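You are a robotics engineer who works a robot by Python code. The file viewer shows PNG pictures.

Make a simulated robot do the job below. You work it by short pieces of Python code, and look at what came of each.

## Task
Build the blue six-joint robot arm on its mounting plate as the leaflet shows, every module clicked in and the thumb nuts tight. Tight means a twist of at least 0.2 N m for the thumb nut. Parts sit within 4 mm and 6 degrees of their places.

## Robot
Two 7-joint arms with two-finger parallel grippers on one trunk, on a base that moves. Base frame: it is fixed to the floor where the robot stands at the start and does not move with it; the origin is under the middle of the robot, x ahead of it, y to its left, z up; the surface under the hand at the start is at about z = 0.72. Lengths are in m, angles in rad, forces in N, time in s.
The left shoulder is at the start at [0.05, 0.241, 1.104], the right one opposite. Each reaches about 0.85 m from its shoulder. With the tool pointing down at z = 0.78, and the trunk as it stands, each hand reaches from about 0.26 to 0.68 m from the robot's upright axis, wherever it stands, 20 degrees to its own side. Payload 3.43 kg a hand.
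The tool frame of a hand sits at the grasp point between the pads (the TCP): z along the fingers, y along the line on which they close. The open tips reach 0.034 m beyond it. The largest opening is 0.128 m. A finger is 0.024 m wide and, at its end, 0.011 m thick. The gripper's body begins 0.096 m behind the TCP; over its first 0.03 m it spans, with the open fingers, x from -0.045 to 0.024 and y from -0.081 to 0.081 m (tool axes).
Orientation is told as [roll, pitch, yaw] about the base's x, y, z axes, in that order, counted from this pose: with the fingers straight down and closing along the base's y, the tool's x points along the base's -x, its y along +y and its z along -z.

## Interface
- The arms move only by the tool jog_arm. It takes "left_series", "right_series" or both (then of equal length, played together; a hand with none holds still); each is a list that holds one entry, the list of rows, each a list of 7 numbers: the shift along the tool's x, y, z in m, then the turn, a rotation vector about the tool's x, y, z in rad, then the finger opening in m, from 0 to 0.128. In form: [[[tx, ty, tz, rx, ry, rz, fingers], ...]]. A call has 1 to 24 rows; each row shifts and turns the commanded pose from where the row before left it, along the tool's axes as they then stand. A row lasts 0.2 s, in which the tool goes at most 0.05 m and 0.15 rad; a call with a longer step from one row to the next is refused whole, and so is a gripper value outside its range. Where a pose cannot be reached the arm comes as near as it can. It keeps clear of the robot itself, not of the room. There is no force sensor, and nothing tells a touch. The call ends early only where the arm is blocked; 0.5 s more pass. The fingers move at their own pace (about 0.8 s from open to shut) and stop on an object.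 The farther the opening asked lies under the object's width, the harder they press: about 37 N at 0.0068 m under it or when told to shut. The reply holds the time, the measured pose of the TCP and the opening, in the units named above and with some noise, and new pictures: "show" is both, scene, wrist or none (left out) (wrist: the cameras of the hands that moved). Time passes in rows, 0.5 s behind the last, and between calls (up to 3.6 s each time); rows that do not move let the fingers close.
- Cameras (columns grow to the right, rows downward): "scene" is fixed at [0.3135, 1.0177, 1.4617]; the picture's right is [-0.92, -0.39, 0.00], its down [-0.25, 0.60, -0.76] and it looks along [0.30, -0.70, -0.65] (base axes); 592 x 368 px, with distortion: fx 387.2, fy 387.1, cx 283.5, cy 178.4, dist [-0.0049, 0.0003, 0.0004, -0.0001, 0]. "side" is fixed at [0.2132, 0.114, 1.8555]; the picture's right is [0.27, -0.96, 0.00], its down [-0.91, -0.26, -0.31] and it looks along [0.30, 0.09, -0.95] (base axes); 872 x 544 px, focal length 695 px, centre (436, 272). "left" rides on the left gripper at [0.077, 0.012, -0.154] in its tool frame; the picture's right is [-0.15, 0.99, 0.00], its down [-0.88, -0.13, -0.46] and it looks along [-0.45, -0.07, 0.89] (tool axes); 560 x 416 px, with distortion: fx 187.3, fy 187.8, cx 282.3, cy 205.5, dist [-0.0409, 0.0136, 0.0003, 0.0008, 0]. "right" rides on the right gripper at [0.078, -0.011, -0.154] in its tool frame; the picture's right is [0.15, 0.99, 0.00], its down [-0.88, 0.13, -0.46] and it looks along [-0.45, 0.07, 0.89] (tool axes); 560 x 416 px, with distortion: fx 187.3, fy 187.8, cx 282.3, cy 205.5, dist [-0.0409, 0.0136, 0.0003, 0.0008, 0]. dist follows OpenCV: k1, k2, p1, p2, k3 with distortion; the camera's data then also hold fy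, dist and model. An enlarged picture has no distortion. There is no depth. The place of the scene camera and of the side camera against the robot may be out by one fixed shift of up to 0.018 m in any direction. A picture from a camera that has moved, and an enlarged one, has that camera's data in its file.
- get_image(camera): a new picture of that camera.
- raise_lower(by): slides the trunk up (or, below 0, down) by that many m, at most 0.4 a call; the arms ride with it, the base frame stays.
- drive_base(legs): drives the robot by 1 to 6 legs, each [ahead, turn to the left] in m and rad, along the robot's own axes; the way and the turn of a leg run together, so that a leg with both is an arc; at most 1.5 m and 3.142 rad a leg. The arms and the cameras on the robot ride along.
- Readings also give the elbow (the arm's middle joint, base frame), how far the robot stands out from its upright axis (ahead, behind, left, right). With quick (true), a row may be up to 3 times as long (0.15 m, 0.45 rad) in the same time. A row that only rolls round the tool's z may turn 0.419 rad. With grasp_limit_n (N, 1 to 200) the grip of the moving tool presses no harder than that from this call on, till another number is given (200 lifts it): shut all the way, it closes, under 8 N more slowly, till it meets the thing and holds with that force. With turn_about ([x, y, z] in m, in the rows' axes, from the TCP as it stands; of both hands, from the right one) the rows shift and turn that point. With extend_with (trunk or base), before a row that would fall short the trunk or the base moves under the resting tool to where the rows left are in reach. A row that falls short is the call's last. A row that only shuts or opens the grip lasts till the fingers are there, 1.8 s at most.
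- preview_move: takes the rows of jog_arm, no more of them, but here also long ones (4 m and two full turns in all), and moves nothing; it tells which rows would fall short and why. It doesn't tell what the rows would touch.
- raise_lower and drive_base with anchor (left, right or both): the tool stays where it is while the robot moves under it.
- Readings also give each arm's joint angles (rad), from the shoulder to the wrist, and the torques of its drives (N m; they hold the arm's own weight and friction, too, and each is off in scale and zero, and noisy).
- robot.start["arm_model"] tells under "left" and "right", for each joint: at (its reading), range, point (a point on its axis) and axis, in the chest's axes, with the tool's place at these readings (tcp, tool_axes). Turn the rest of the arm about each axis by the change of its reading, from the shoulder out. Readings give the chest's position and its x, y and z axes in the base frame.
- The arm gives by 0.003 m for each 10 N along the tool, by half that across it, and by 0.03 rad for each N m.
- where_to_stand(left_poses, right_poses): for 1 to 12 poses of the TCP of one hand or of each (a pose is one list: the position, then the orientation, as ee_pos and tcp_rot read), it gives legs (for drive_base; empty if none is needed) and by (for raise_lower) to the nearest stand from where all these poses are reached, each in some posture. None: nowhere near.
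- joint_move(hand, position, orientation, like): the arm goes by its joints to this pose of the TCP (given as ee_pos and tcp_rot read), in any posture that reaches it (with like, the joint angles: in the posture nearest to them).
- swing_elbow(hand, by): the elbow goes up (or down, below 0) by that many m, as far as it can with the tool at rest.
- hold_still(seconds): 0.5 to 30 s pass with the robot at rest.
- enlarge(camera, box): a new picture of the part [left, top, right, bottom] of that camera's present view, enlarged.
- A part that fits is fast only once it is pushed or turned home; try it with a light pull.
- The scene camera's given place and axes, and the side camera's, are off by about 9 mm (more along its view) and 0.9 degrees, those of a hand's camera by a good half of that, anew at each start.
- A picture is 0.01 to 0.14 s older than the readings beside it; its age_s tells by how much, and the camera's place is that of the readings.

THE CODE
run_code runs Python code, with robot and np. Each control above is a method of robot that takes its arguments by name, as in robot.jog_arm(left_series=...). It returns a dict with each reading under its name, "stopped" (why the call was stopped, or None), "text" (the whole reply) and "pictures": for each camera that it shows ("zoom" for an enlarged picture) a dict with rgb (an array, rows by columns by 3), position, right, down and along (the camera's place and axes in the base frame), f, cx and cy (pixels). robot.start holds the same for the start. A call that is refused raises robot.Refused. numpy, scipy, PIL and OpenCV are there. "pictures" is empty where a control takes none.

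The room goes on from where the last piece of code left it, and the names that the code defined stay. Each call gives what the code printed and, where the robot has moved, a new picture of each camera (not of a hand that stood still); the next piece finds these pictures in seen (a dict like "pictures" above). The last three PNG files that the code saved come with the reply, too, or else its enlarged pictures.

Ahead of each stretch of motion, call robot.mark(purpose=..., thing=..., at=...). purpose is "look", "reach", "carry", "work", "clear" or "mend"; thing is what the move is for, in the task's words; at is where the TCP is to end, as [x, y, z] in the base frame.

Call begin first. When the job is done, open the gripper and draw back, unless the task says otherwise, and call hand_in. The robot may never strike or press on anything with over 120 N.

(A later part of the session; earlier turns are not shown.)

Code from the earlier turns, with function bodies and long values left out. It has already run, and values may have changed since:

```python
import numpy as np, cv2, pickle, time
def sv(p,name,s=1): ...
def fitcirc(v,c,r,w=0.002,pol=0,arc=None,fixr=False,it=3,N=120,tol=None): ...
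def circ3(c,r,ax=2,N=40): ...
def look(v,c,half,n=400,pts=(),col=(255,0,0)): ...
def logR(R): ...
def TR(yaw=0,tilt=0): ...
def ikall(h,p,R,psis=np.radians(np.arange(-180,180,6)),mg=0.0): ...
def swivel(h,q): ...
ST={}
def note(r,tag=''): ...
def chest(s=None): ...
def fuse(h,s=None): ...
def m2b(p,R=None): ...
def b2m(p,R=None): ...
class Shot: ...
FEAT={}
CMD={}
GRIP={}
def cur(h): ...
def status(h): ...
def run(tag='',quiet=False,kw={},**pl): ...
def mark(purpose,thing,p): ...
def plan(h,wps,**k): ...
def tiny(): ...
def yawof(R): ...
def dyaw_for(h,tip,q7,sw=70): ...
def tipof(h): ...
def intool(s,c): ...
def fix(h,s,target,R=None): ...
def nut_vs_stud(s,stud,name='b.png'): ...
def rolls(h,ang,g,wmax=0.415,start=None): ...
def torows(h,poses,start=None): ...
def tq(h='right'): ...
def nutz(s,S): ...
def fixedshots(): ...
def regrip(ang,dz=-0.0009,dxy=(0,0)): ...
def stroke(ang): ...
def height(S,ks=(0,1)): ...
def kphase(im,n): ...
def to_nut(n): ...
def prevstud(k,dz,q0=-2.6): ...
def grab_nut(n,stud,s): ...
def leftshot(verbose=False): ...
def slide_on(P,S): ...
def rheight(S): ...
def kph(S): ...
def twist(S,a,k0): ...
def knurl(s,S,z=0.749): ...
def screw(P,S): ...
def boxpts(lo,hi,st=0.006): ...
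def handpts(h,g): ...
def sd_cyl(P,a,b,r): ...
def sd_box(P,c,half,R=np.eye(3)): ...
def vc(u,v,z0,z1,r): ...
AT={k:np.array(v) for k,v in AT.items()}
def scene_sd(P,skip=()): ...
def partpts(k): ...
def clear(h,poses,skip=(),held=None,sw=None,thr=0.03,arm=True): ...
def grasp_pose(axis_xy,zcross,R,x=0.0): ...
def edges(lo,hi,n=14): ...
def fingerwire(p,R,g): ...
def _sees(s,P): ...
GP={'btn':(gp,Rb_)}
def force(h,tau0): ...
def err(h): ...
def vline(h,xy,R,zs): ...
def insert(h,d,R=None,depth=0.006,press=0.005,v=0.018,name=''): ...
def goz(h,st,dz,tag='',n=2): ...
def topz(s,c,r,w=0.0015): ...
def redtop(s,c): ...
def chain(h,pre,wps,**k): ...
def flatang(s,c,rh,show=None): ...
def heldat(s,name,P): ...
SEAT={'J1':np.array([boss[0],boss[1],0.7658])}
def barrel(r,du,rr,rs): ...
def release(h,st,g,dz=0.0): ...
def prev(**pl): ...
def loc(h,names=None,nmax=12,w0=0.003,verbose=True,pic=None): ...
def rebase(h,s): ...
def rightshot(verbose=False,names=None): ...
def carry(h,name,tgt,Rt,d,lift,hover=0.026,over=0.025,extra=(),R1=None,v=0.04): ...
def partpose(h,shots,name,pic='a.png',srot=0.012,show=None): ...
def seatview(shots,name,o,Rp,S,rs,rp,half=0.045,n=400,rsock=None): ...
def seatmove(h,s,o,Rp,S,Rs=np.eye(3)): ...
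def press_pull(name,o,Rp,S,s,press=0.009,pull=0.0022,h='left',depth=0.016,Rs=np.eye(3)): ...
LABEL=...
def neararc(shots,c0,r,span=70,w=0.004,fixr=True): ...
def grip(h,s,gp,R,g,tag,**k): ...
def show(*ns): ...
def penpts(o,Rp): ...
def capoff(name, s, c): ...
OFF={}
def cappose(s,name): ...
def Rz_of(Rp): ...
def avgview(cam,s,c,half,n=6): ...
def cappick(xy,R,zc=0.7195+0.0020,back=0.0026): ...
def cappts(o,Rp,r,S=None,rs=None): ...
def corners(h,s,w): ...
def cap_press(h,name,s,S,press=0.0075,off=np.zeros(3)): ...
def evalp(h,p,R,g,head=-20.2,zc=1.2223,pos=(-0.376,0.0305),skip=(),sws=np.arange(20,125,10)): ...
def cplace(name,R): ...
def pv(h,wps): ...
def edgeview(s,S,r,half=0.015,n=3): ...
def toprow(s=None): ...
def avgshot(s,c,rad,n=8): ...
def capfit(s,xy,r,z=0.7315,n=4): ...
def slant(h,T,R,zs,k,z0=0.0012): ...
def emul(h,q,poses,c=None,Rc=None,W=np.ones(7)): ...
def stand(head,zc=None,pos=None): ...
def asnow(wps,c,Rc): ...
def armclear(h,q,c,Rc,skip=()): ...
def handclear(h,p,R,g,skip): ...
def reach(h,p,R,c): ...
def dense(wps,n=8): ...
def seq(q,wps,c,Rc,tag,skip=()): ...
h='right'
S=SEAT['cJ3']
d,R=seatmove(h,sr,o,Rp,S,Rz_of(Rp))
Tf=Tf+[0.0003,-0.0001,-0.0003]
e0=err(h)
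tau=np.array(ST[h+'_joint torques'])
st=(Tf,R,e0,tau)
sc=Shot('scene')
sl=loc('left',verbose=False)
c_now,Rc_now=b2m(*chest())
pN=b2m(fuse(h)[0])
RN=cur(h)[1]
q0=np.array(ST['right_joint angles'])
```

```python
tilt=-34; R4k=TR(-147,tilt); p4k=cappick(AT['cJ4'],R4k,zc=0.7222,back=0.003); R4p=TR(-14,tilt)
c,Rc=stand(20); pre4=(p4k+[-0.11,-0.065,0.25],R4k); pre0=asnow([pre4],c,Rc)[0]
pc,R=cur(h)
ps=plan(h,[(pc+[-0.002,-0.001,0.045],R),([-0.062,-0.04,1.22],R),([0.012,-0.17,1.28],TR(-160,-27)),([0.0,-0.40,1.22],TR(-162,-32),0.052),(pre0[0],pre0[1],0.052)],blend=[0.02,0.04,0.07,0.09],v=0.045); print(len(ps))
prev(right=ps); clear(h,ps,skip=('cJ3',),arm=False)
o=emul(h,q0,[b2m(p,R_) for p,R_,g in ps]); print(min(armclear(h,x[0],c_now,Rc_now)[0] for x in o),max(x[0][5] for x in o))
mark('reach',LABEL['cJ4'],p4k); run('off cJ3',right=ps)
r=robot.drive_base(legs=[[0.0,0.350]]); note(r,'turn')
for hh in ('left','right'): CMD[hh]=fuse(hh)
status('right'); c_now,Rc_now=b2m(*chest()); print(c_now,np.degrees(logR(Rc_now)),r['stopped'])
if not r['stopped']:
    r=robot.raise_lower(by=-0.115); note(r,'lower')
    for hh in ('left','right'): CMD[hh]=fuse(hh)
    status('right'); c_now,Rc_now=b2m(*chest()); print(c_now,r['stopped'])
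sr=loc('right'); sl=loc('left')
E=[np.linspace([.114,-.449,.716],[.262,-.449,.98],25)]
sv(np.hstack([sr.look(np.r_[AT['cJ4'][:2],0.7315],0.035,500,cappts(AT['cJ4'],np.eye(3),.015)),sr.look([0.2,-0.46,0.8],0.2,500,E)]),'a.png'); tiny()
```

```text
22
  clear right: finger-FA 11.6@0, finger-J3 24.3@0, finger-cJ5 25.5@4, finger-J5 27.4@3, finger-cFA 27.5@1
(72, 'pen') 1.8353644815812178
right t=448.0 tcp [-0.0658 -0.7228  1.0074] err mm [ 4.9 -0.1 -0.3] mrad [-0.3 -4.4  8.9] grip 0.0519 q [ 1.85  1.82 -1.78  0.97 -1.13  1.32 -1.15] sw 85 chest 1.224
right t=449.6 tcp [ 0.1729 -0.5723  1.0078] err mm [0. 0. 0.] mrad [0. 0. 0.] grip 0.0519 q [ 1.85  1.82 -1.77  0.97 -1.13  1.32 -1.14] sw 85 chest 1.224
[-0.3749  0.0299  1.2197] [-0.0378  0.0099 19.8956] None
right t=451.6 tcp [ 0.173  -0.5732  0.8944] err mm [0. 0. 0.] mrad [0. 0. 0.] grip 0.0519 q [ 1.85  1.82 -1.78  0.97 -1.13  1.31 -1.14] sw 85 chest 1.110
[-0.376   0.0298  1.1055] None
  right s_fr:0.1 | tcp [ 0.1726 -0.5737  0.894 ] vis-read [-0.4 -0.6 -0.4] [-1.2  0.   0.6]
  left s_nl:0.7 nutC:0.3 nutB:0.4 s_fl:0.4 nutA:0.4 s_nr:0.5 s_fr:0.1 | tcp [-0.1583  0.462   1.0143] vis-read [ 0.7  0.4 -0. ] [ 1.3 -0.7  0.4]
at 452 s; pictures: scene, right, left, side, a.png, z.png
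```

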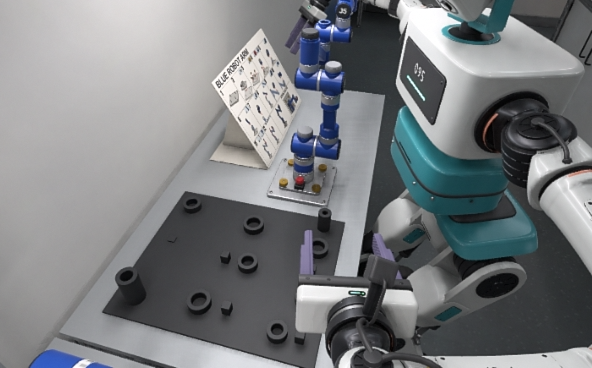

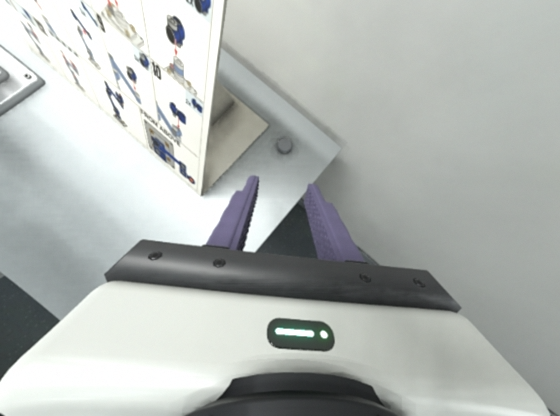

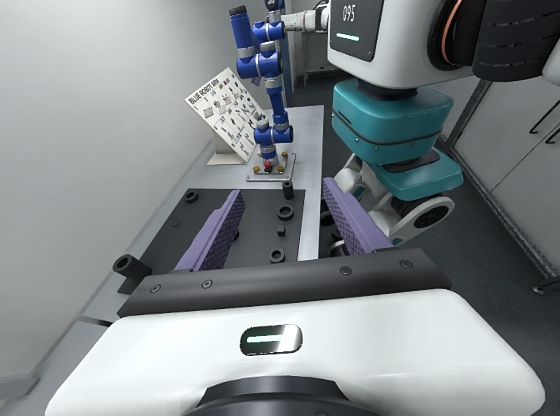

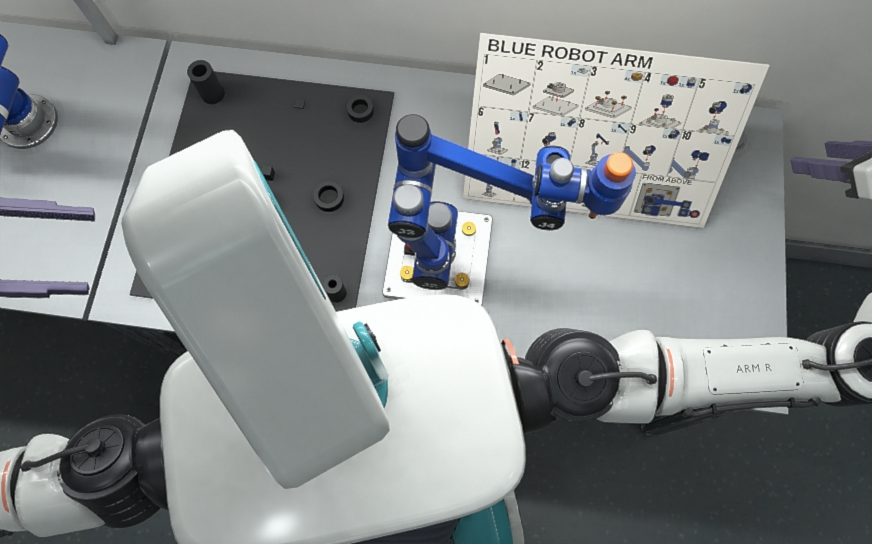

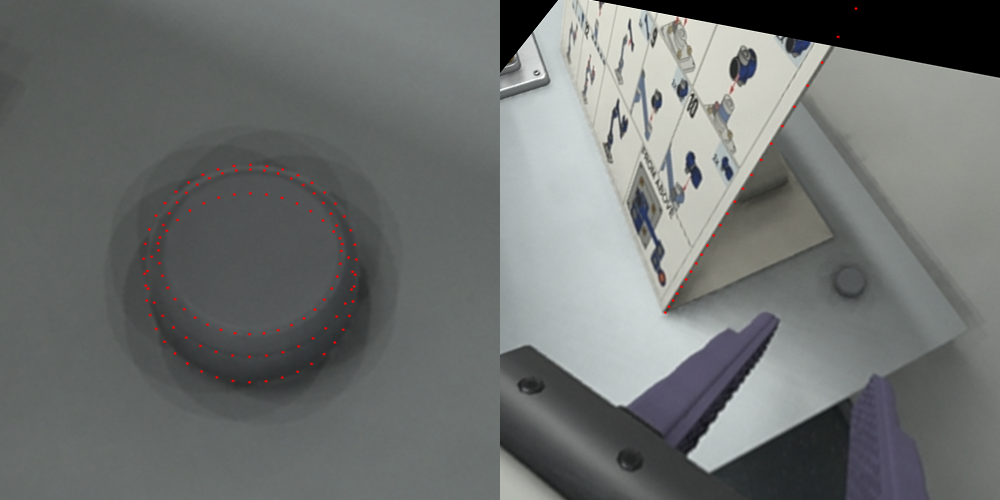

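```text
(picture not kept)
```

```python
sc=Shot('scene'); p,R=sl.tcp()
def edges(lo,hi):
    o=[]; lo=np.array(lo); hi=np.array(hi)
    for ax in range(3):
        for a in (0,1):
            for b in (0,1):
                s=lo.copy(); i,j=[k for k in range(3) if k!=ax]; s[i]=(lo,hi)[a][i]; s[j]=(lo,hi)[b][j]; e=s.copy(); e[ax]=hi[ax]; o.append(np.linspace(s,e,14))
    return np.vstack(o)
Bx=[p+edges([-.045,-.081,-.126],[.024,.081,-.096])@R.T,p+edges([-.05,-.078,-.175],[.032,.078,-.126])@R.T]
sv(sc.look(p-0.12*R[:,2],0.13,700,Bx),'a.png'); tiny()
rebase(h,sr); Rg=R4k; gp=cappick(AT['cJ4'],Rg,zc=0.7222,back=0.003)
ps=plan(h,[(gp-0.085*Rg[:,2]+[0,-0.004,0.004],Rg,0.05),(gp-0.025*Rg[:,2]+[0,-0.001,0.002],Rg,0.05)],blend=[0.04],v=0.035)
full=ps+[(*m2b(gp,Rg),0.05)]; prev(right=full); clear(h,full,arm=False)
o=emul(h,ST['right_joint angles'],[b2m(p_,R_) for p_,R_,g in full]); print([(np.round(x[0],1).tolist(),armclear(h,x[0],c_now,Rc_now)[0]) for x in o[-3:]])
```

```text
clear right: finger-table 7.2@7, finger-cJ4 10.0@7, body-leaf 13.0@7, finger-leaf 20.2@7, cam-leaf 29.7@7
[([1.6, 1.4, -2.3, 0.7, -0.4, 1.0, -1.4], (82, 'J5')), ([1.5, 1.4, -2.3, 0.7, -0.3, 0.9, -1.4], (79, 'J5')), ([1.4, 1.3, -2.2, 0.6, -0.2, 0.9, -1.5], (72, 'J5'))]
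at 452 s; pictures: scene, side, a.png, z.png
```

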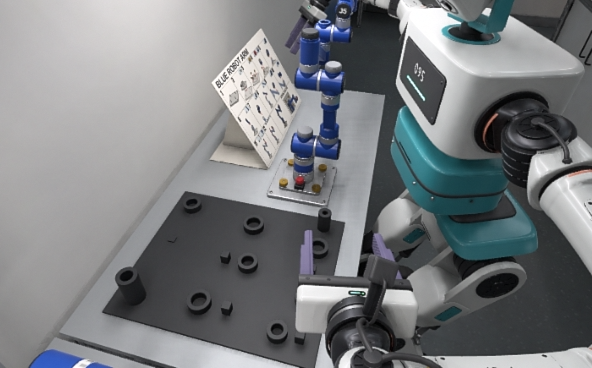

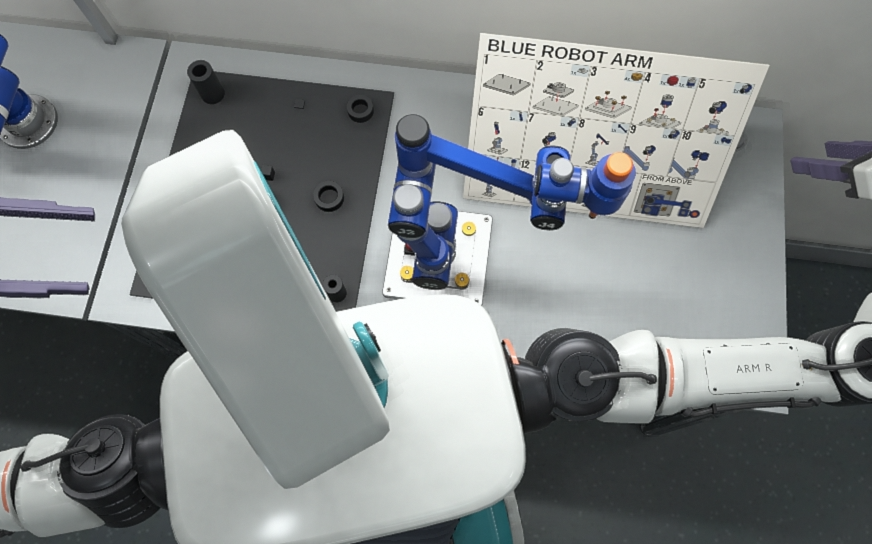

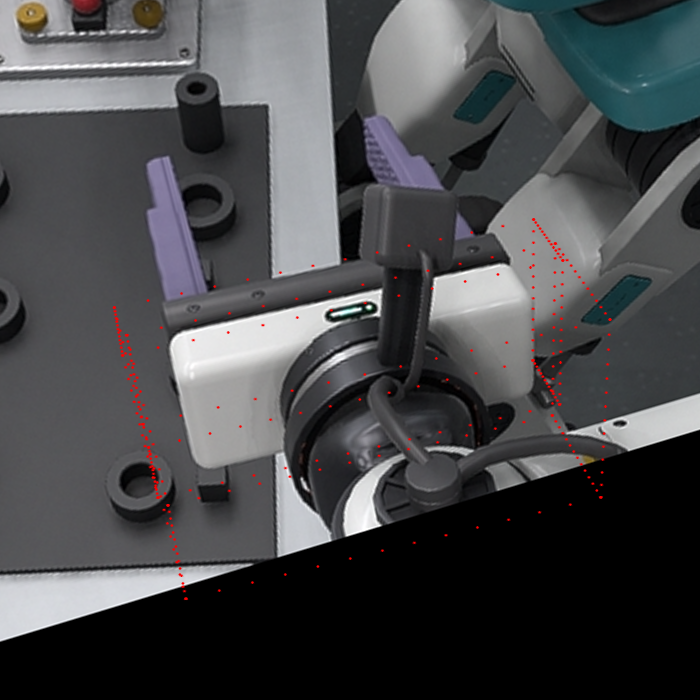

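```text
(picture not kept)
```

```python
mark('reach',LABEL['cJ4'],gp); run('to cJ4',right=ps); print(armclear(h,np.array(ST['right_joint angles']),*b2m(*chest())))
sr=Shot('right'); P=np.r_[AT['cJ4'][:2],0.7315]
v=avgshot(sr,P,0.022,6); vv=dict(v,rgb=np.clip((v['rgb']-v['rgb'].mean())*3+128,0,255).astype(np.uint8))
a=fitcirc(vv,P,.01195,0.0015); b=fitcirc(vv,P-[0,0,.003],.015,0.0015); print(a,b)
sv(np.hstack([look(vv,P,0.025,500,[circ3(a[0],a[1]),circ3(b[0],b[1])]),sr.look(P,0.05,500)]),'a.png'); tiny()
```

```text
right t=453.5 tcp [ 0.267  -0.5154  0.7789] err mm [ 0.1  0.7 -0.9] mrad [-3.6 -1.1 -3.4] grip 0.0500 q [ 1.47  1.42 -2.13  0.7  -0.4   0.94 -1.38] sw 126 chest 1.109
((81, 'J5'), array([-0.08, -0.44,  1.09]))
(array([ 0.2884, -0.5005,  0.7315]), np.float64(0.011980572612441686), np.float64(1.0), 4.94752413345186e-05) (array([ 0.288 , -0.5016,  0.7285]), np.float64(0.015679144757528476), np.float64(0.5583333333333333), 0.00012560738634033572)
at 453 s; pictures: scene, right, side, a.png, z.png
```

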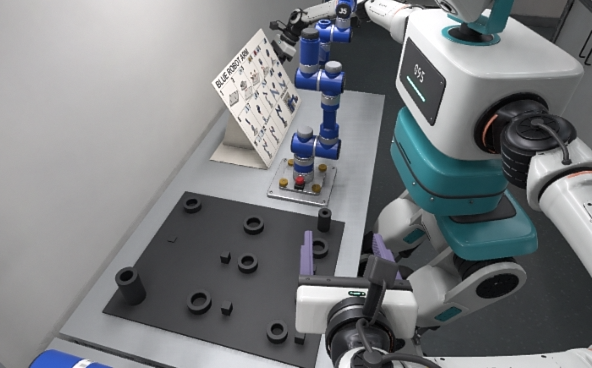

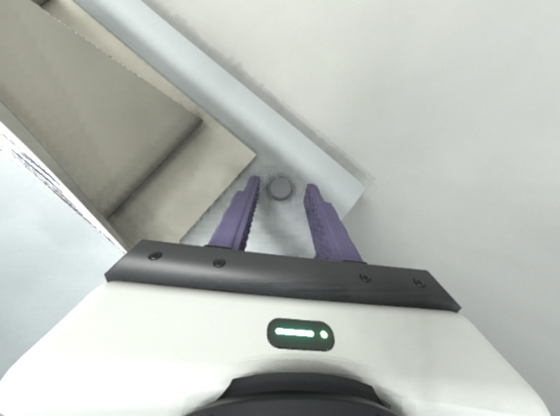

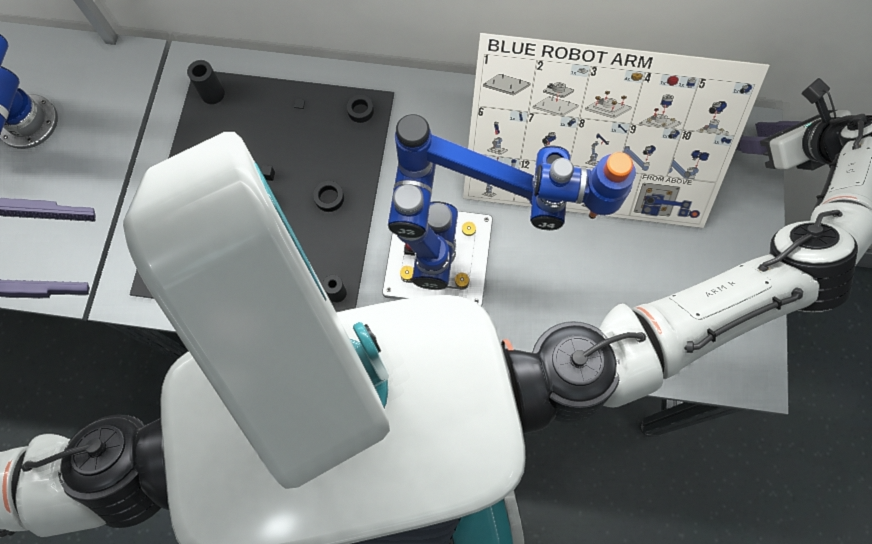

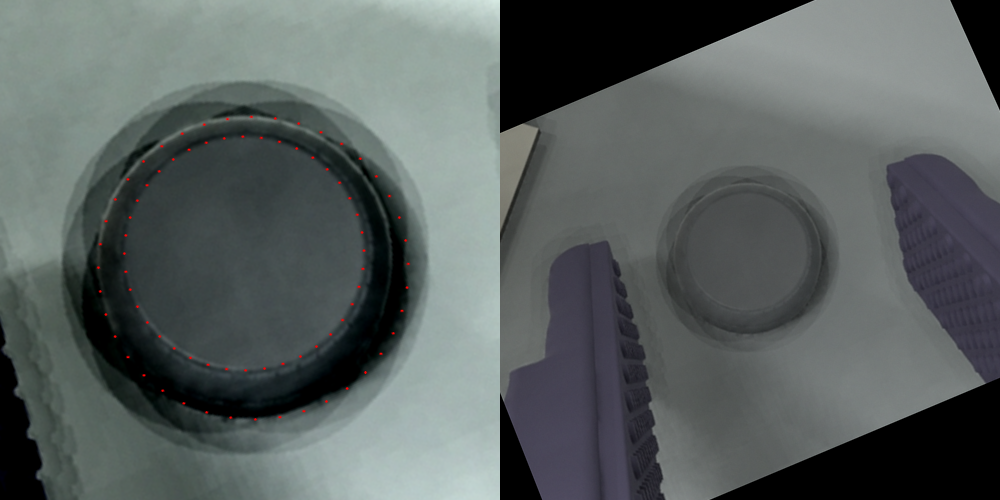

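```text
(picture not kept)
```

```python
AT['cJ4'][:2]=a[0][:2]; gp=cappick(AT['cJ4'],Rg,zc=0.7224,back=0.003)
rebase(h,sr); tgt,Rt=grip(h,sr,gp,Rg,0.018,'cJ4'); print(tgt,ST['right_grip_width'])
sr2=Shot('right'); v=avgshot(sr2,P,0.022,6); vv=dict(v,rgb=np.clip((v['rgb']-v['rgb'].mean())*3+128,0,255).astype(np.uint8))
a=fitcirc(vv,a[0],.01195,0.0012); print(a)
tp=corners(h,sr2,ST['right_grip_width']); print('corner z',[round(t[:,2].min(),4) for t in tp])
sv(np.hstack([look(vv,P,0.025,500,[circ3(a[0],a[1])]),sr2.look(P,0.05,500)]),'a.png'); tiny()
Pc=np.r_[a[0][:2],0.7195]; OFF['cJ4']=capoff('cJ4',sr2,Pc); GP['cJ4']=(AT['cJ4']-sr2.tcp()[1]@OFF['cJ4'][0],sr2.tcp()[1])
S=SEAT['cJ4']; R1=R4p; hov=S+[0,0,0.011]-R1@OFF['cJ4'][0]; print(hov)
up=tgt+[-0.07,-0.04,0.12]
psU=plan(h,[(tgt+[-0.003,-0.004,0.02],Rt),(up,Rt)],blend=[0.015],v=0.04); prev(right=psU); clear(h,psU,held=('cJ4',GP['cJ4']),arm=False)
c_now,Rc_now=b2m(*chest()); o=emul(h,ST['right_joint angles'],[b2m(p_,R_) for p_,R_,g in psU]); qU=o[-1][0]; print(np.round(qU,2))
cH=c_now+[0,0,0.115]
for name,w in dict(a=[([0.13,-0.44,1.10],TR(-115,-32)),([0.06,-0.24,1.20],TR(-50,-26))],b=[([0.11,-0.43,1.12],TR(-105,-30)),([0.05,-0.20,1.20],TR(-35,-28))],c=[([0.14,-0.40,1.09],TR(-110,-30)),([0.07,-0.17,1.17],TR(-45,-26))]).items():
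    wps=[(up+[0,0,0.115],Rt)]+w+[(hov+[0.012,-0.002,0.022],R1),(hov,R1)]
    seq(qU,wps,cH,Rc_now,name)
```

```text
right t=455.1 tcp [ 0.2779 -0.5063  0.7574] err mm [-0.4  0.8  0.1] mrad [5.2 2.2 7.8] grip 0.0283 q [ 1.33  1.32 -2.1   0.58 -0.25  0.95 -1.46] sw 132 chest 1.109
[ 0.2783 -0.5071  0.7573] 0.0283
(array([ 0.2873, -0.4991,  0.7315]), np.float64(0.01233891095787322), np.float64(0.5416666666666666), 8.715860882389297e-05)
corner z [np.float64(0.7224), np.float64(0.7226)]
[ 0.004  -0.1417  1.1734]
  clear right: body-leaf 12.1@0, held-table 20.6@0, finger-table 23.7@0, cam-leaf 28.4@0
[ 1.79  1.73 -1.85  0.97 -1.04  1.2  -1.11]
   a          sw 93 q [ 2.3  1.2 -2.   1.8 -0.6  1.9 -1.8] miss 24 margin 0.00 arm (68, 'pen')
   b          sw 92 q [ 2.3  1.2 -2.   1.8 -0.6  1.9 -1.8] miss 20 margin 0.00 arm (67, 'pen')
   c          sw 89 q [ 2.2  1.2 -1.9  1.8 -0.7  2.  -1.7] miss 2 margin 0.00 arm (62, 'tool')
at 455 s; pictures: scene, right, side, a.png, z.png
```

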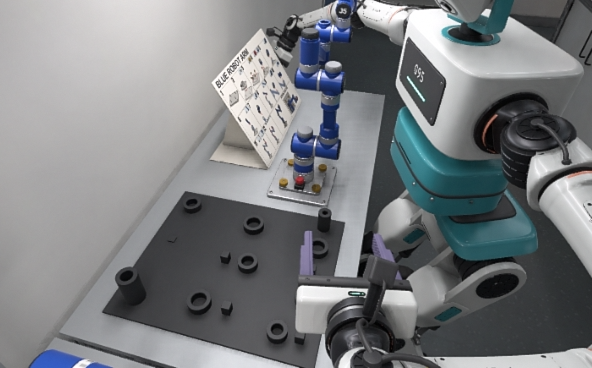

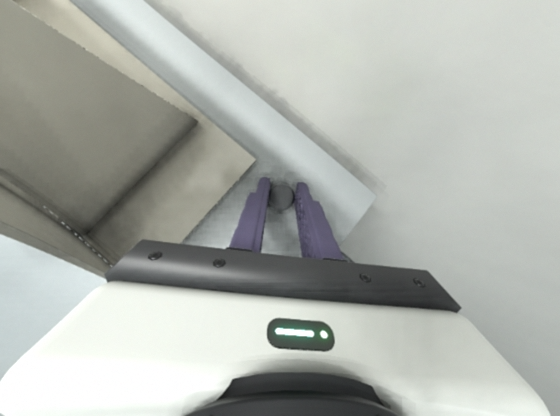

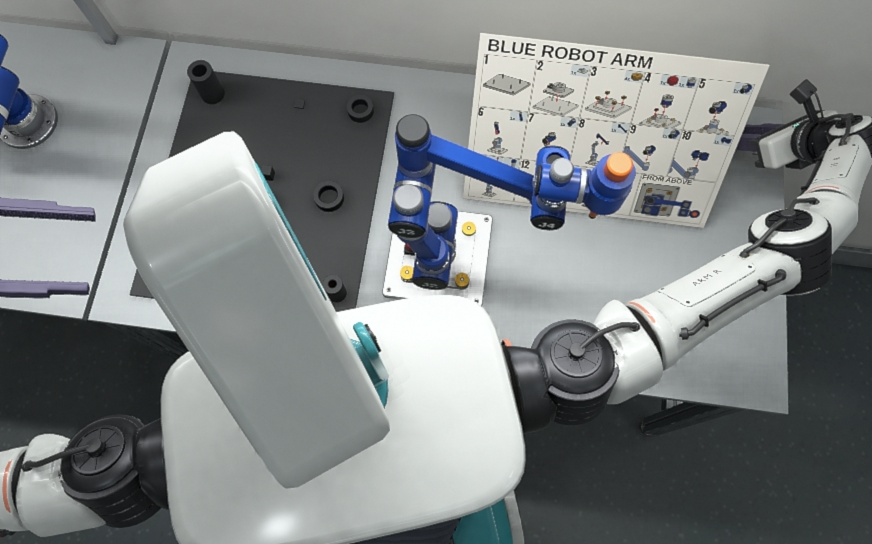

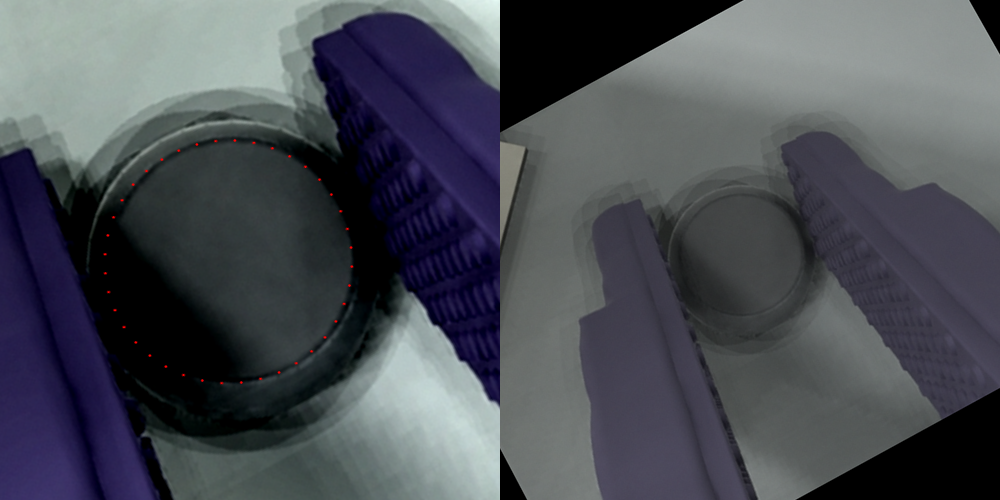

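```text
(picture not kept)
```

```python
mark('carry',LABEL['cJ4'],hov); run('lift cJ4',right=psU)
r=robot.raise_lower(by=min(0.117,ST['trunk travel left (down, up)'][1]-0.002)); note(r,'raise')
for hh in ('left','right'): CMD[hh]=fuse(hh)
status('right'); c_now,Rc_now=b2m(*chest()); print(c_now,r['stopped'])
sr=loc('right'); o,Rp=cappose(sr,'cJ4'); P=o+[0,0,.012]
v=avgshot(sr,P,0.022,4); vv=dict(v,rgb=v['rgb'].astype(np.uint8)); a=fitcirc(vv,P,.01195,0.0012); b=fitcirc(vv,P-[0,0,.003],.015,0.0012); print(P,a,b)
sv(look(vv,P,0.025,500,[circ3(a[0],a[1]),circ3(b[0],b[1])]),'a.png'); tiny()
q0=np.array(ST['right_joint angles']); pc,Rt=cur(h)
for name,w in dict(c=[([0.14,-0.40,1.09],TR(-110,-30)),([0.07,-0.17,1.17],TR(-45,-26))],d=[([0.13,-0.42,1.07],TR(-120,-30)),([0.09,-0.19,1.16],TR(-70,-24))]).items():
    ps=plan(h,w+[(hov+[0.012,-0.002,0.022],R1),(hov,R1)],blend=[0.08,0.06,0.015],v=0.045)
    oo=emul(h,q0,[b2m(p_,R_) for p_,R_,g in ps]); print(name,len(ps))
    for x,p_ in list(zip(oo,ps))[::2]: print('  ',np.round(b2m(p_[0]),3),np.round(x[0],2),'sw %.0f miss %.0f'%(np.degrees(swivel(h,x[0])),x[1]*1e3),armclear(h,x[0],c_now,Rc_now)[0])
    clear(h,ps,held=('cJ4',GP['cJ4']),arm=False); print(robot.preview_move(right_series=[torows(h,ps[:24])])['text'])
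```

```text
right t=456.8 tcp [ 0.2078 -0.5468  0.8778] err mm [-0.5  0.2  0.5] mrad [6.2 2.6 6.7] grip 0.0283 q [ 1.76  1.72 -1.82  0.95 -1.02  1.21 -1.12] sw 93 chest 1.109
right t=458.8 tcp [ 0.2087 -0.5463  0.9934] err mm [0. 0. 0.] mrad [0. 0. 0.] grip 0.0283 q [ 1.79  1.73 -1.85  0.95 -1.03  1.21 -1.12] sw 92 chest 1.225
[-0.3742  0.0313  1.2201] None
  right s_fr:0.3 nutD:0.2 nutA:1.1 s_nr:1.6 nutB:0.5 s_fl:0.2 | tcp [ 0.2084 -0.5471  0.9933] vis-read [-0.3 -0.8 -0.1] [-0.8  1.6 -0.5]
[ 0.2178 -0.54    0.9673] (array([ 0.2182, -0.5404,  0.9673]), np.float64(0.012493812340780883), np.float64(0.825), 3.720520718581502e-05) (array([ 0.2176, -0.5403,  0.9643]), np.float64(0.015236341799388443), np.float64(0.675), 0.00012651508095976575)
c 20
   [ 0.202 -0.532  1.003] [ 1.8   1.75 -1.8   1.02 -1.08  1.26 -1.12] sw 89 miss 0 (103, 'tool')
   [ 0.176 -0.477  1.039] [ 1.81  1.81 -1.66  1.22 -1.17  1.44 -1.13] sw 81 miss 0 (106, 'tool')
   [ 0.15  -0.419  1.075] [ 1.84  1.81 -1.56  1.39 -1.18  1.61 -1.16] sw 76 miss 0 (106, 'tool')
   [ 0.129 -0.363  1.102] [ 1.86  1.76 -1.51  1.51 -1.15  1.74 -1.2 ] sw 73 miss 0 (104, 'tool')
   [ 0.113 -0.31   1.121] [ 1.87  1.68 -1.49  1.6  -1.09  1.82 -1.25] sw 73 miss 0 (99, 'tool')
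   [ 0.097 -0.258  1.14 ] [ 1.89  1.57 -1.48  1.67 -1.02  1.88 -1.29] sw 73 miss 0 (91, 'tool')
   [ 0.08  -0.206  1.158] [ 1.9   1.43 -1.46  1.72 -0.95  1.92 -1.33] sw 75 miss 0 (79, 'tool')
   [ 0.06  -0.171  1.173] [ 1.91  1.31 -1.45  1.73 -0.87  1.98 -1.42] sw 76 miss 0 (67, 'tool')
   [ 0.036 -0.153  1.186] [ 2.02  1.22 -1.59  1.73 -0.76  2.01 -1.56] sw 81 miss 2 (61, 'tool')
   [ 0.011 -0.143  1.187] [ 2.14  1.17 -1.75  1.77 -0.67  2.01 -1.7 ] sw 86 miss 0 (60, 'tool')
  clear right: finger-J5 6.8@19, held-J4 11.2@19, finger-J4 14.3@19, held-J5 14.8@19, finger-tool 29.9@19
every row is in reach
d 20
   [ 0.198 -0.53   1.003] [ 1.8   1.77 -1.79  1.05 -1.09  1.26 -1.1 ] sw 89 miss 0 (104, 'tool')
   [ 0.161 -0.469  1.04 ] [ 1.8   1.87 -1.63  1.33 -1.19  1.43 -1.06] sw 81 miss 0 (109, 'tool')
   [ 0.13  -0.399  1.076] [ 1.81  1.88 -1.53  1.55 -1.19  1.59 -1.05] sw 76 miss 0 (109, 'tool')
   [ 0.114 -0.33   1.105] [ 1.83  1.79 -1.47  1.69 -1.15  1.7  -1.05] sw 74 miss 0 (106, 'tool')
   [ 0.102 -0.261  1.132] [ 1.86  1.65 -1.43  1.77 -1.09  1.77 -1.04] sw 73 miss 0 (97, 'tool')
   [ 0.088 -0.208  1.154] [ 1.88  1.49 -1.41  1.78 -1.01  1.84 -1.09] sw 73 miss 0 (85, 'tool')
   [ 0.07  -0.181  1.168] [ 1.88  1.39 -1.4   1.76 -0.92  1.91 -1.22] sw 74 miss 0 (75, 'tool')
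   [ 0.051 -0.166  1.179] [ 1.87  1.31 -1.4   1.74 -0.84  1.99 -1.36] sw 75 miss 0 (66, 'tool')
   [ 0.032 -0.154  1.188] [ 2.02  1.23 -1.59  1.73 -0.74  2.01 -1.54] sw 80 miss 3 (61, 'tool')
   [ 0.011 -0.143  1.187] [ 2.14  1.17 -1.75  1.77 -0.67  2.01 -1.7 ] sw 86 miss 0 (60, 'tool')
  clear right: finger-J5 6.8@19, held-J4 11.2@19, finger-J4 14.3@19, held-J5 14.8@19, finger-tool 29.9@19
every row is in reach
at 459 s; pictures: scene, right, left, side, a.png, z.png
```

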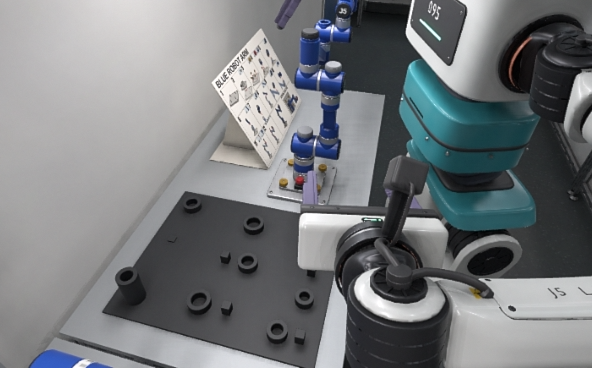

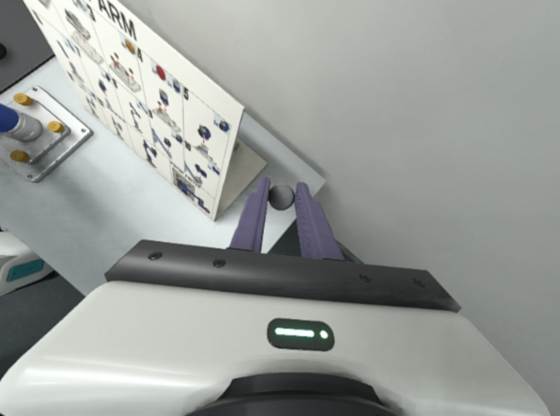

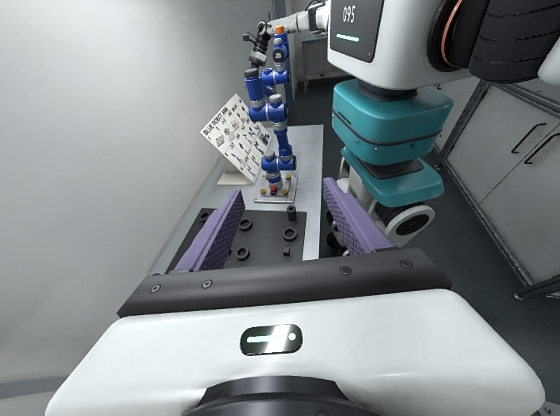

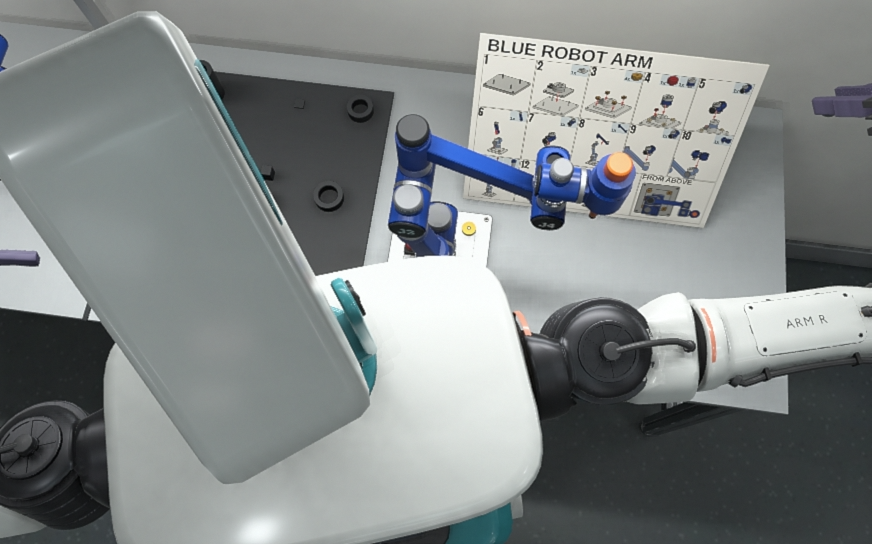

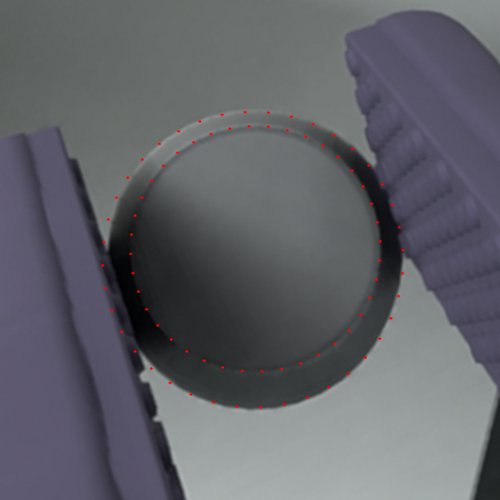

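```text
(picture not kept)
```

```python
OFF['cJ4']=capoff('cJ4',sr,a[0]-[0,0,.012]); GP['cJ4']=(AT['cJ4']-GP['cJ4'][1]@OFF['cJ4'][0],GP['cJ4'][1])
hov=S+[0,0,0.010]-R1@OFF['cJ4'][0]
ps=plan(h,[([0.135,-0.41,1.08],TR(-115,-31)),([0.075,-0.185,1.175],TR(-55,-28))],blend=[0.08],v=0.045); prev(right=ps); clear(h,ps,held=('cJ4',GP['cJ4']),arm=False)
mark('carry',LABEL['cJ4'],hov); run('carry cJ4',right=ps)
q=np.array(ST['right_joint angles']); c_now,Rc_now=b2m(*chest()); p,R=b2m(*fuse(h)); print(armclear(h,q,c_now,Rc_now))
ps2=plan(h,[(hov+[0.014,-0.002,0.02],R1),(hov,R1)],blend=[0.015],v=0.035)
for sw in (85,95,105,115):
    x=[x for x in ikall(h,Rc_now.T@(p-c_now),Rc_now.T@R,[np.radians(sw)],0.0) if x[1][5]>0 and x[1][2]<0]
    if x:
        oo=emul(h,x[0][1],[b2m(p_,R_) for p_,R_,g in ps2]+[(hov-[0,0,.018],R1)]); print(sw,'elbow z %.3f'%(c_now+Rc_now@x[0][2])[2],np.round(x[0][1],2),'->',np.round(oo[-1][0],2),'max q6 %.2f'%max(y[0][5] for y in oo),armclear(h,oo[-1][0],c_now,Rc_now))
```

```text
clear right: all >30
right t=462.0 tcp [ 0.0761 -0.1851  1.1749] err mm [ 1.1 -0.1 -0.1] mrad [-1.4  0.  -8.1] grip 0.0283 q [ 1.83  1.39 -1.35  1.72 -0.92  1.92 -1.24] sw 73 chest 1.228
((76, 'tool'), array([-0.08, -0.44,  1.25]))
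85 elbow z 1.288 [ 2.59  1.35 -2.23  1.72 -0.82  1.8  -1.35] -> [ 2.41  1.16 -2.19  1.85 -0.66  1.84 -1.84] max q6 1.92 ((73, 'pen'), array([-0.06, -0.41,  1.32]))
at 462 s; pictures: scene, right, side
```

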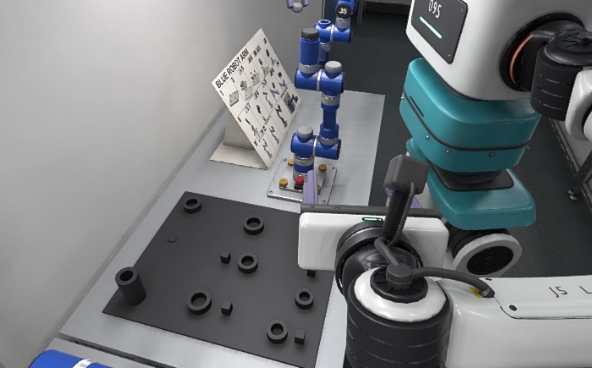

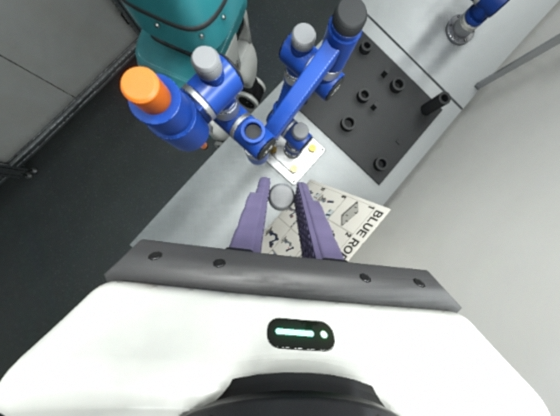

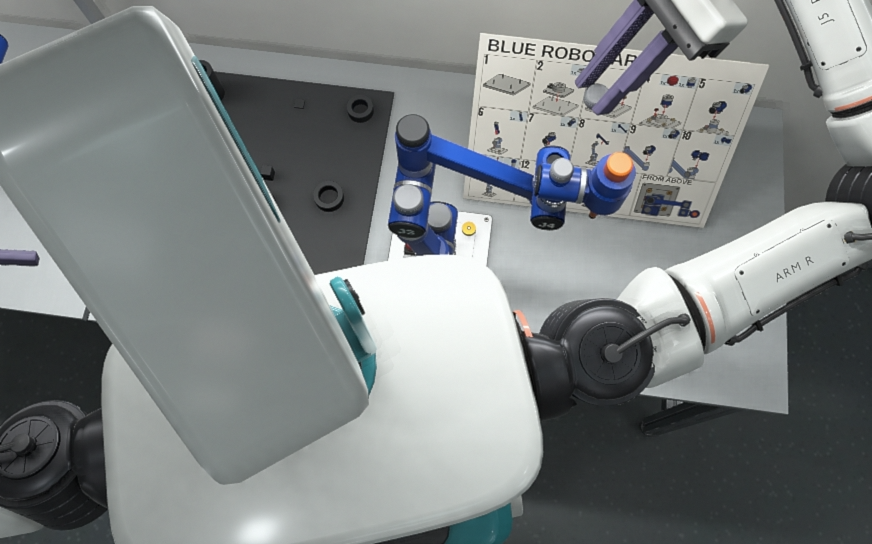

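```python
r=robot.swing_elbow(hand='right',by=0.045); note(r,'elbow'); print(r['stopped']); CMD[h]=fuse(h); status(h)
FEAT['cJ3t']=(SEAT['cJ3']+[0,0,0.012],0.01495,0); FEAT['J4s']=(SEAT['cJ4'].copy(),0.0148,0)
sr=loc('right'); print('J4 socket',sr.circ(SEAT['cJ4'],.0149)); rebase(h,sr)
o,Rp=cappose(sr,'cJ4'); print(o,capfit(sr,o,.015,o[2]+.012)-o)
ps2=plan(h,[(hov+[0.016,-0.002,0.02],R1),(hov,R1)],blend=[0.015],v=0.035); prev(right=ps2+[(*m2b(hov-[0,0,.018],R1),GRIP[h])]); clear(h,ps2,held=('cJ4',GP['cJ4']),arm=False)
c_now,Rc_now=b2m(*chest()); oo=emul(h,ST['right_joint angles'],[b2m(p_,R_) for p_,R_,g in ps2]); print(np.round(oo[-1][0],2),max(y[0][5] for y in oo),min(armclear(h,y[0],c_now,Rc_now)[0] for y in oo))
print(handclear(h,hov-[0,0,.010],R1,0.0283,('cJ4','J4')),handclear(h,hov-[0,0,.010],R1,0.038,('cJ4','J4')))
```

```text
None
right t=463.7 tcp [ 0.076  -0.1846  1.1752] err mm [0. 0. 0.] mrad [0. 0. 0.] grip 0.0283 q [ 2.67  1.33 -2.33  1.72 -0.8   1.79 -1.36] sw 87 chest 1.224
  right J4s:0.7 cFAt:0.5 nutD:0.5 s_fr:0.1 nutB:0.3 s_fl:0.4 | tcp [ 0.0761 -0.1844  1.1742] vis-read [ 0.1  0.2 -1. ] [-0.1 -0.1 -2.4]
J4 socket (array([-0.0074, -0.1394,  1.1245]), np.float64(0.014788163556808943), np.float64(0.8583333333333333), 9.301154382218055e-05)
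  top [ 0.071  -0.177   1.1472] r 11.79 q 1.00 z by size 1.1446
[ 0.0718 -0.1779  1.1352] [-0.0007  0.0009  0.012 ]
  clear right: finger-J5 7.1@7, held-J4 10.2@7, finger-J4 13.3@7, held-J5 15.2@7, finger-tool 29.3@7
[ 2.5   1.12 -2.25  1.82 -0.6   1.87 -1.85] 1.910220561807646 (74, 'pen')
(11, 'finger-J5') (10, 'finger-J5')
at 464 s; pictures: scene, side, z.png
```

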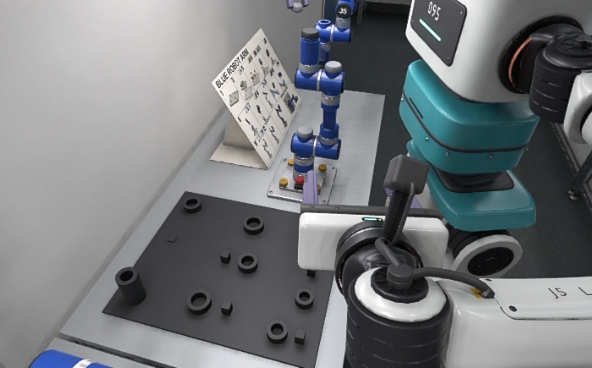

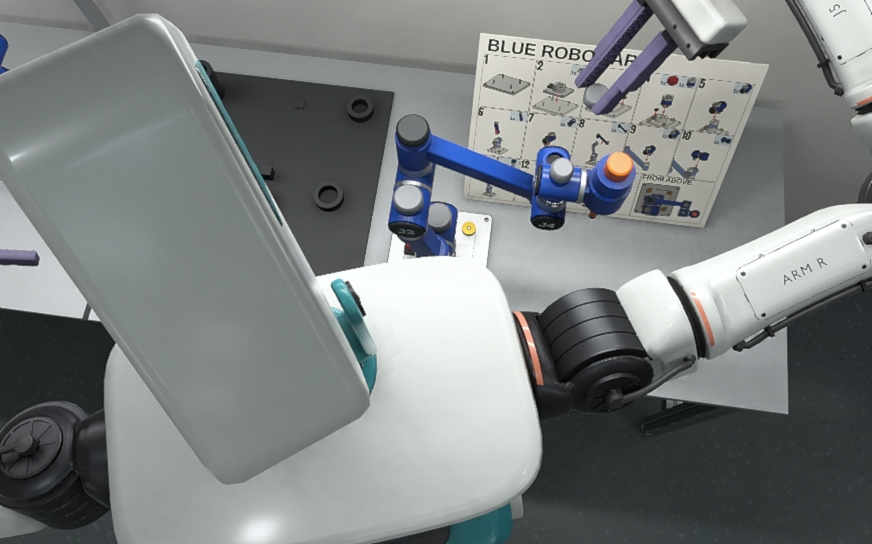

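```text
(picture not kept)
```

```python
hov=hov+[0.0003,-0.0004,0]
ps2=plan(h,[(hov+[0.016,-0.002,0.02],R1),(hov,R1)],blend=[0.015],v=0.035)
mark('carry',LABEL['cJ4'],hov); run('carry cJ4',right=ps2)
FEAT.pop('J4s',None)
sr=loc('right'); sl=loc('left'); sd=Shot('side'); sc=Shot('scene')
o,Rp=cappose(sr,'cJ4'); print(o,logR(Rp),o-S); print(capfit(sr,o,.015,o[2]+.012)-S, sr.circ(o+[0,0,.009],.015,0.0012))
sv(np.hstack([s.look(S+[0,0,.008],0.026,480,cappts(o,Rp,.015,S,.015)) for s in (sr,sl,sc,sd)]),'a.png'); tiny()
```

```text
right t=465.6 tcp [ 0.005  -0.1431  1.173 ] err mm [ 0.8 -0.4  0.6] mrad [-1.8  0.7 -0. ] grip 0.0283 q [ 2.4   1.15 -2.11  1.82 -0.63  1.91 -1.8 ] sw 95 chest 1.224
  right cFAt:0.1 s_fr:0.1 s_fl:0.1 | tcp [ 0.0051 -0.143   1.1731] vis-read [0.1 0.  0.1] [-0.1  0.4  0.1]
  left s_nl:0.6 nutC:0.2 nutB:0.4 s_fl:0.2 nutA:0.1 s_nr:0.4 s_fr:0.4 | tcp [-0.1582  0.4617  1.1308] vis-read [ 0.   0.3 -0.2] [1.2 0.6 0.2]
[-0.0064 -0.1402  1.1352] [ 0.0025 -0.0043  2.3144] [ 0.0012 -0.0008  0.0107]
  top [-0.0068 -0.1401  1.1472] r 12.34 q 0.89 z by size 1.1535
[ 0.0008 -0.0007  0.0227] (array([-0.0065, -0.1411,  1.1442]), np.float64(0.015628903624576376), np.float64(0.6583333333333333), 0.00010720011212865543)
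at 466 s; pictures: scene, right, side, a.png, z.png
```

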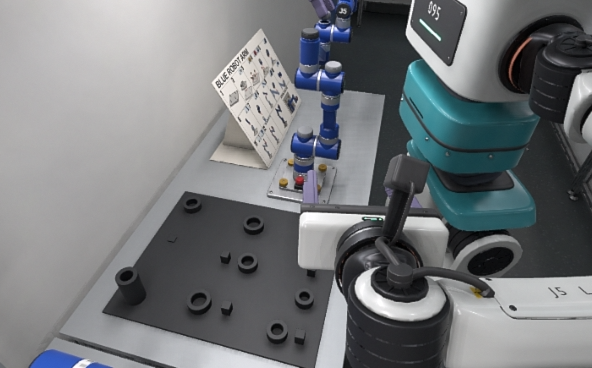

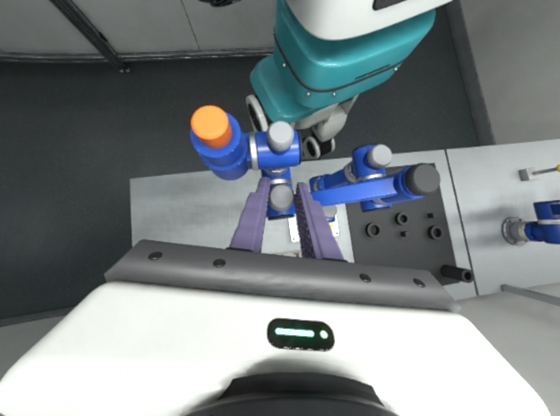

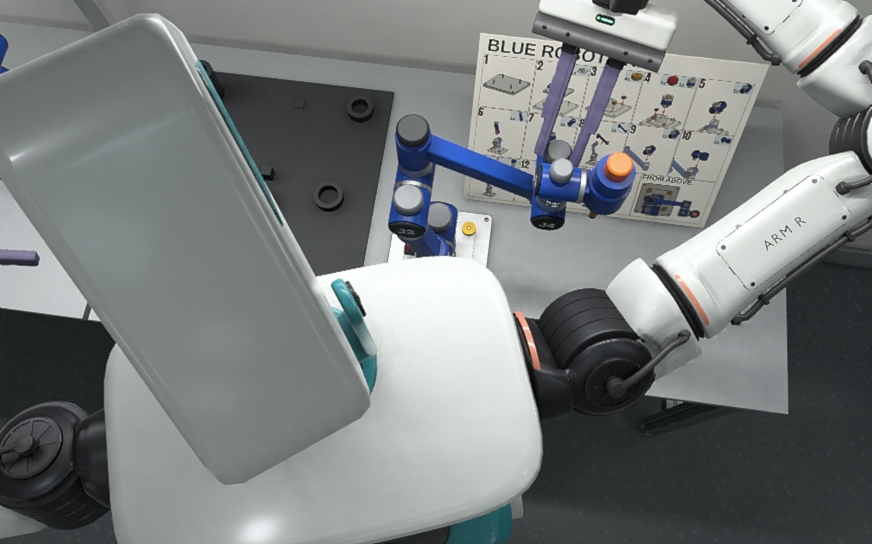

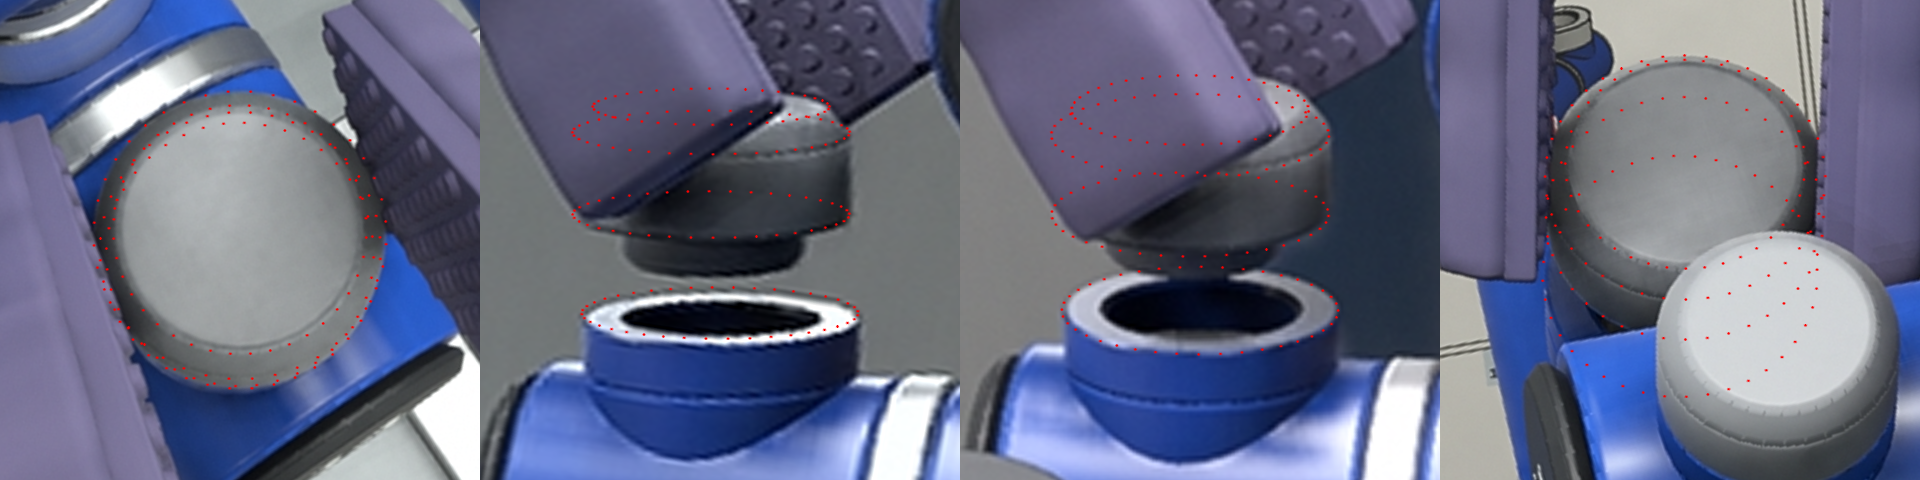

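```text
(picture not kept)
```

```python
d,R=seatmove(h,sr,o+[-0.0003,0.0001,0],Rp,S,Rz_of(Rp)); Tf=cur(h)[0]+d
mark('work',LABEL['cJ4'],Tf)
run('centre cJ4',right=vline(h,Tf,R,Tf[2]+np.array([0.008,0.0055])))
sr=loc('right'); sl=loc('left',verbose=False); sc=Shot('scene'); sd=Shot('side')
o,Rp=cappose(sr,'cJ4'); print(o-S,logR(Rp),capfit(sr,o,.015,o[2]+.012)-S)
sv(np.hstack([s.look(S+[0,0,.004],0.022,600,[circ3(S,.015),circ3(o,.015)]) for s in (sl,sc,sd)]),'a.png'); tiny()
```

```text
right t=466.4 tcp [ 0.0046 -0.1425  1.1682] err mm [ 1.3 -0.6  0.9] mrad [ 2.1  2.6 -0.1] grip 0.0283 q [ 2.38  1.16 -2.11  1.82 -0.64  1.9  -1.8 ] sw 96 chest 1.224
  right cFAt:0.1 s_fr:0.2 s_fl:0.1 | tcp [ 0.0051 -0.1424  1.1684] vis-read [0.5 0.1 0.2] [-0.3  0.2 -0.5]
  top [-0.0068 -0.1395  1.1425] r 12.36 q 0.88 z by size 1.1490
[ 0.0012 -0.0002  0.006 ] [ 0.0039 -0.0033  2.3136] [ 0.0008 -0.0001  0.018 ]
at 466 s; pictures: scene, right, side, a.png, z.png
```

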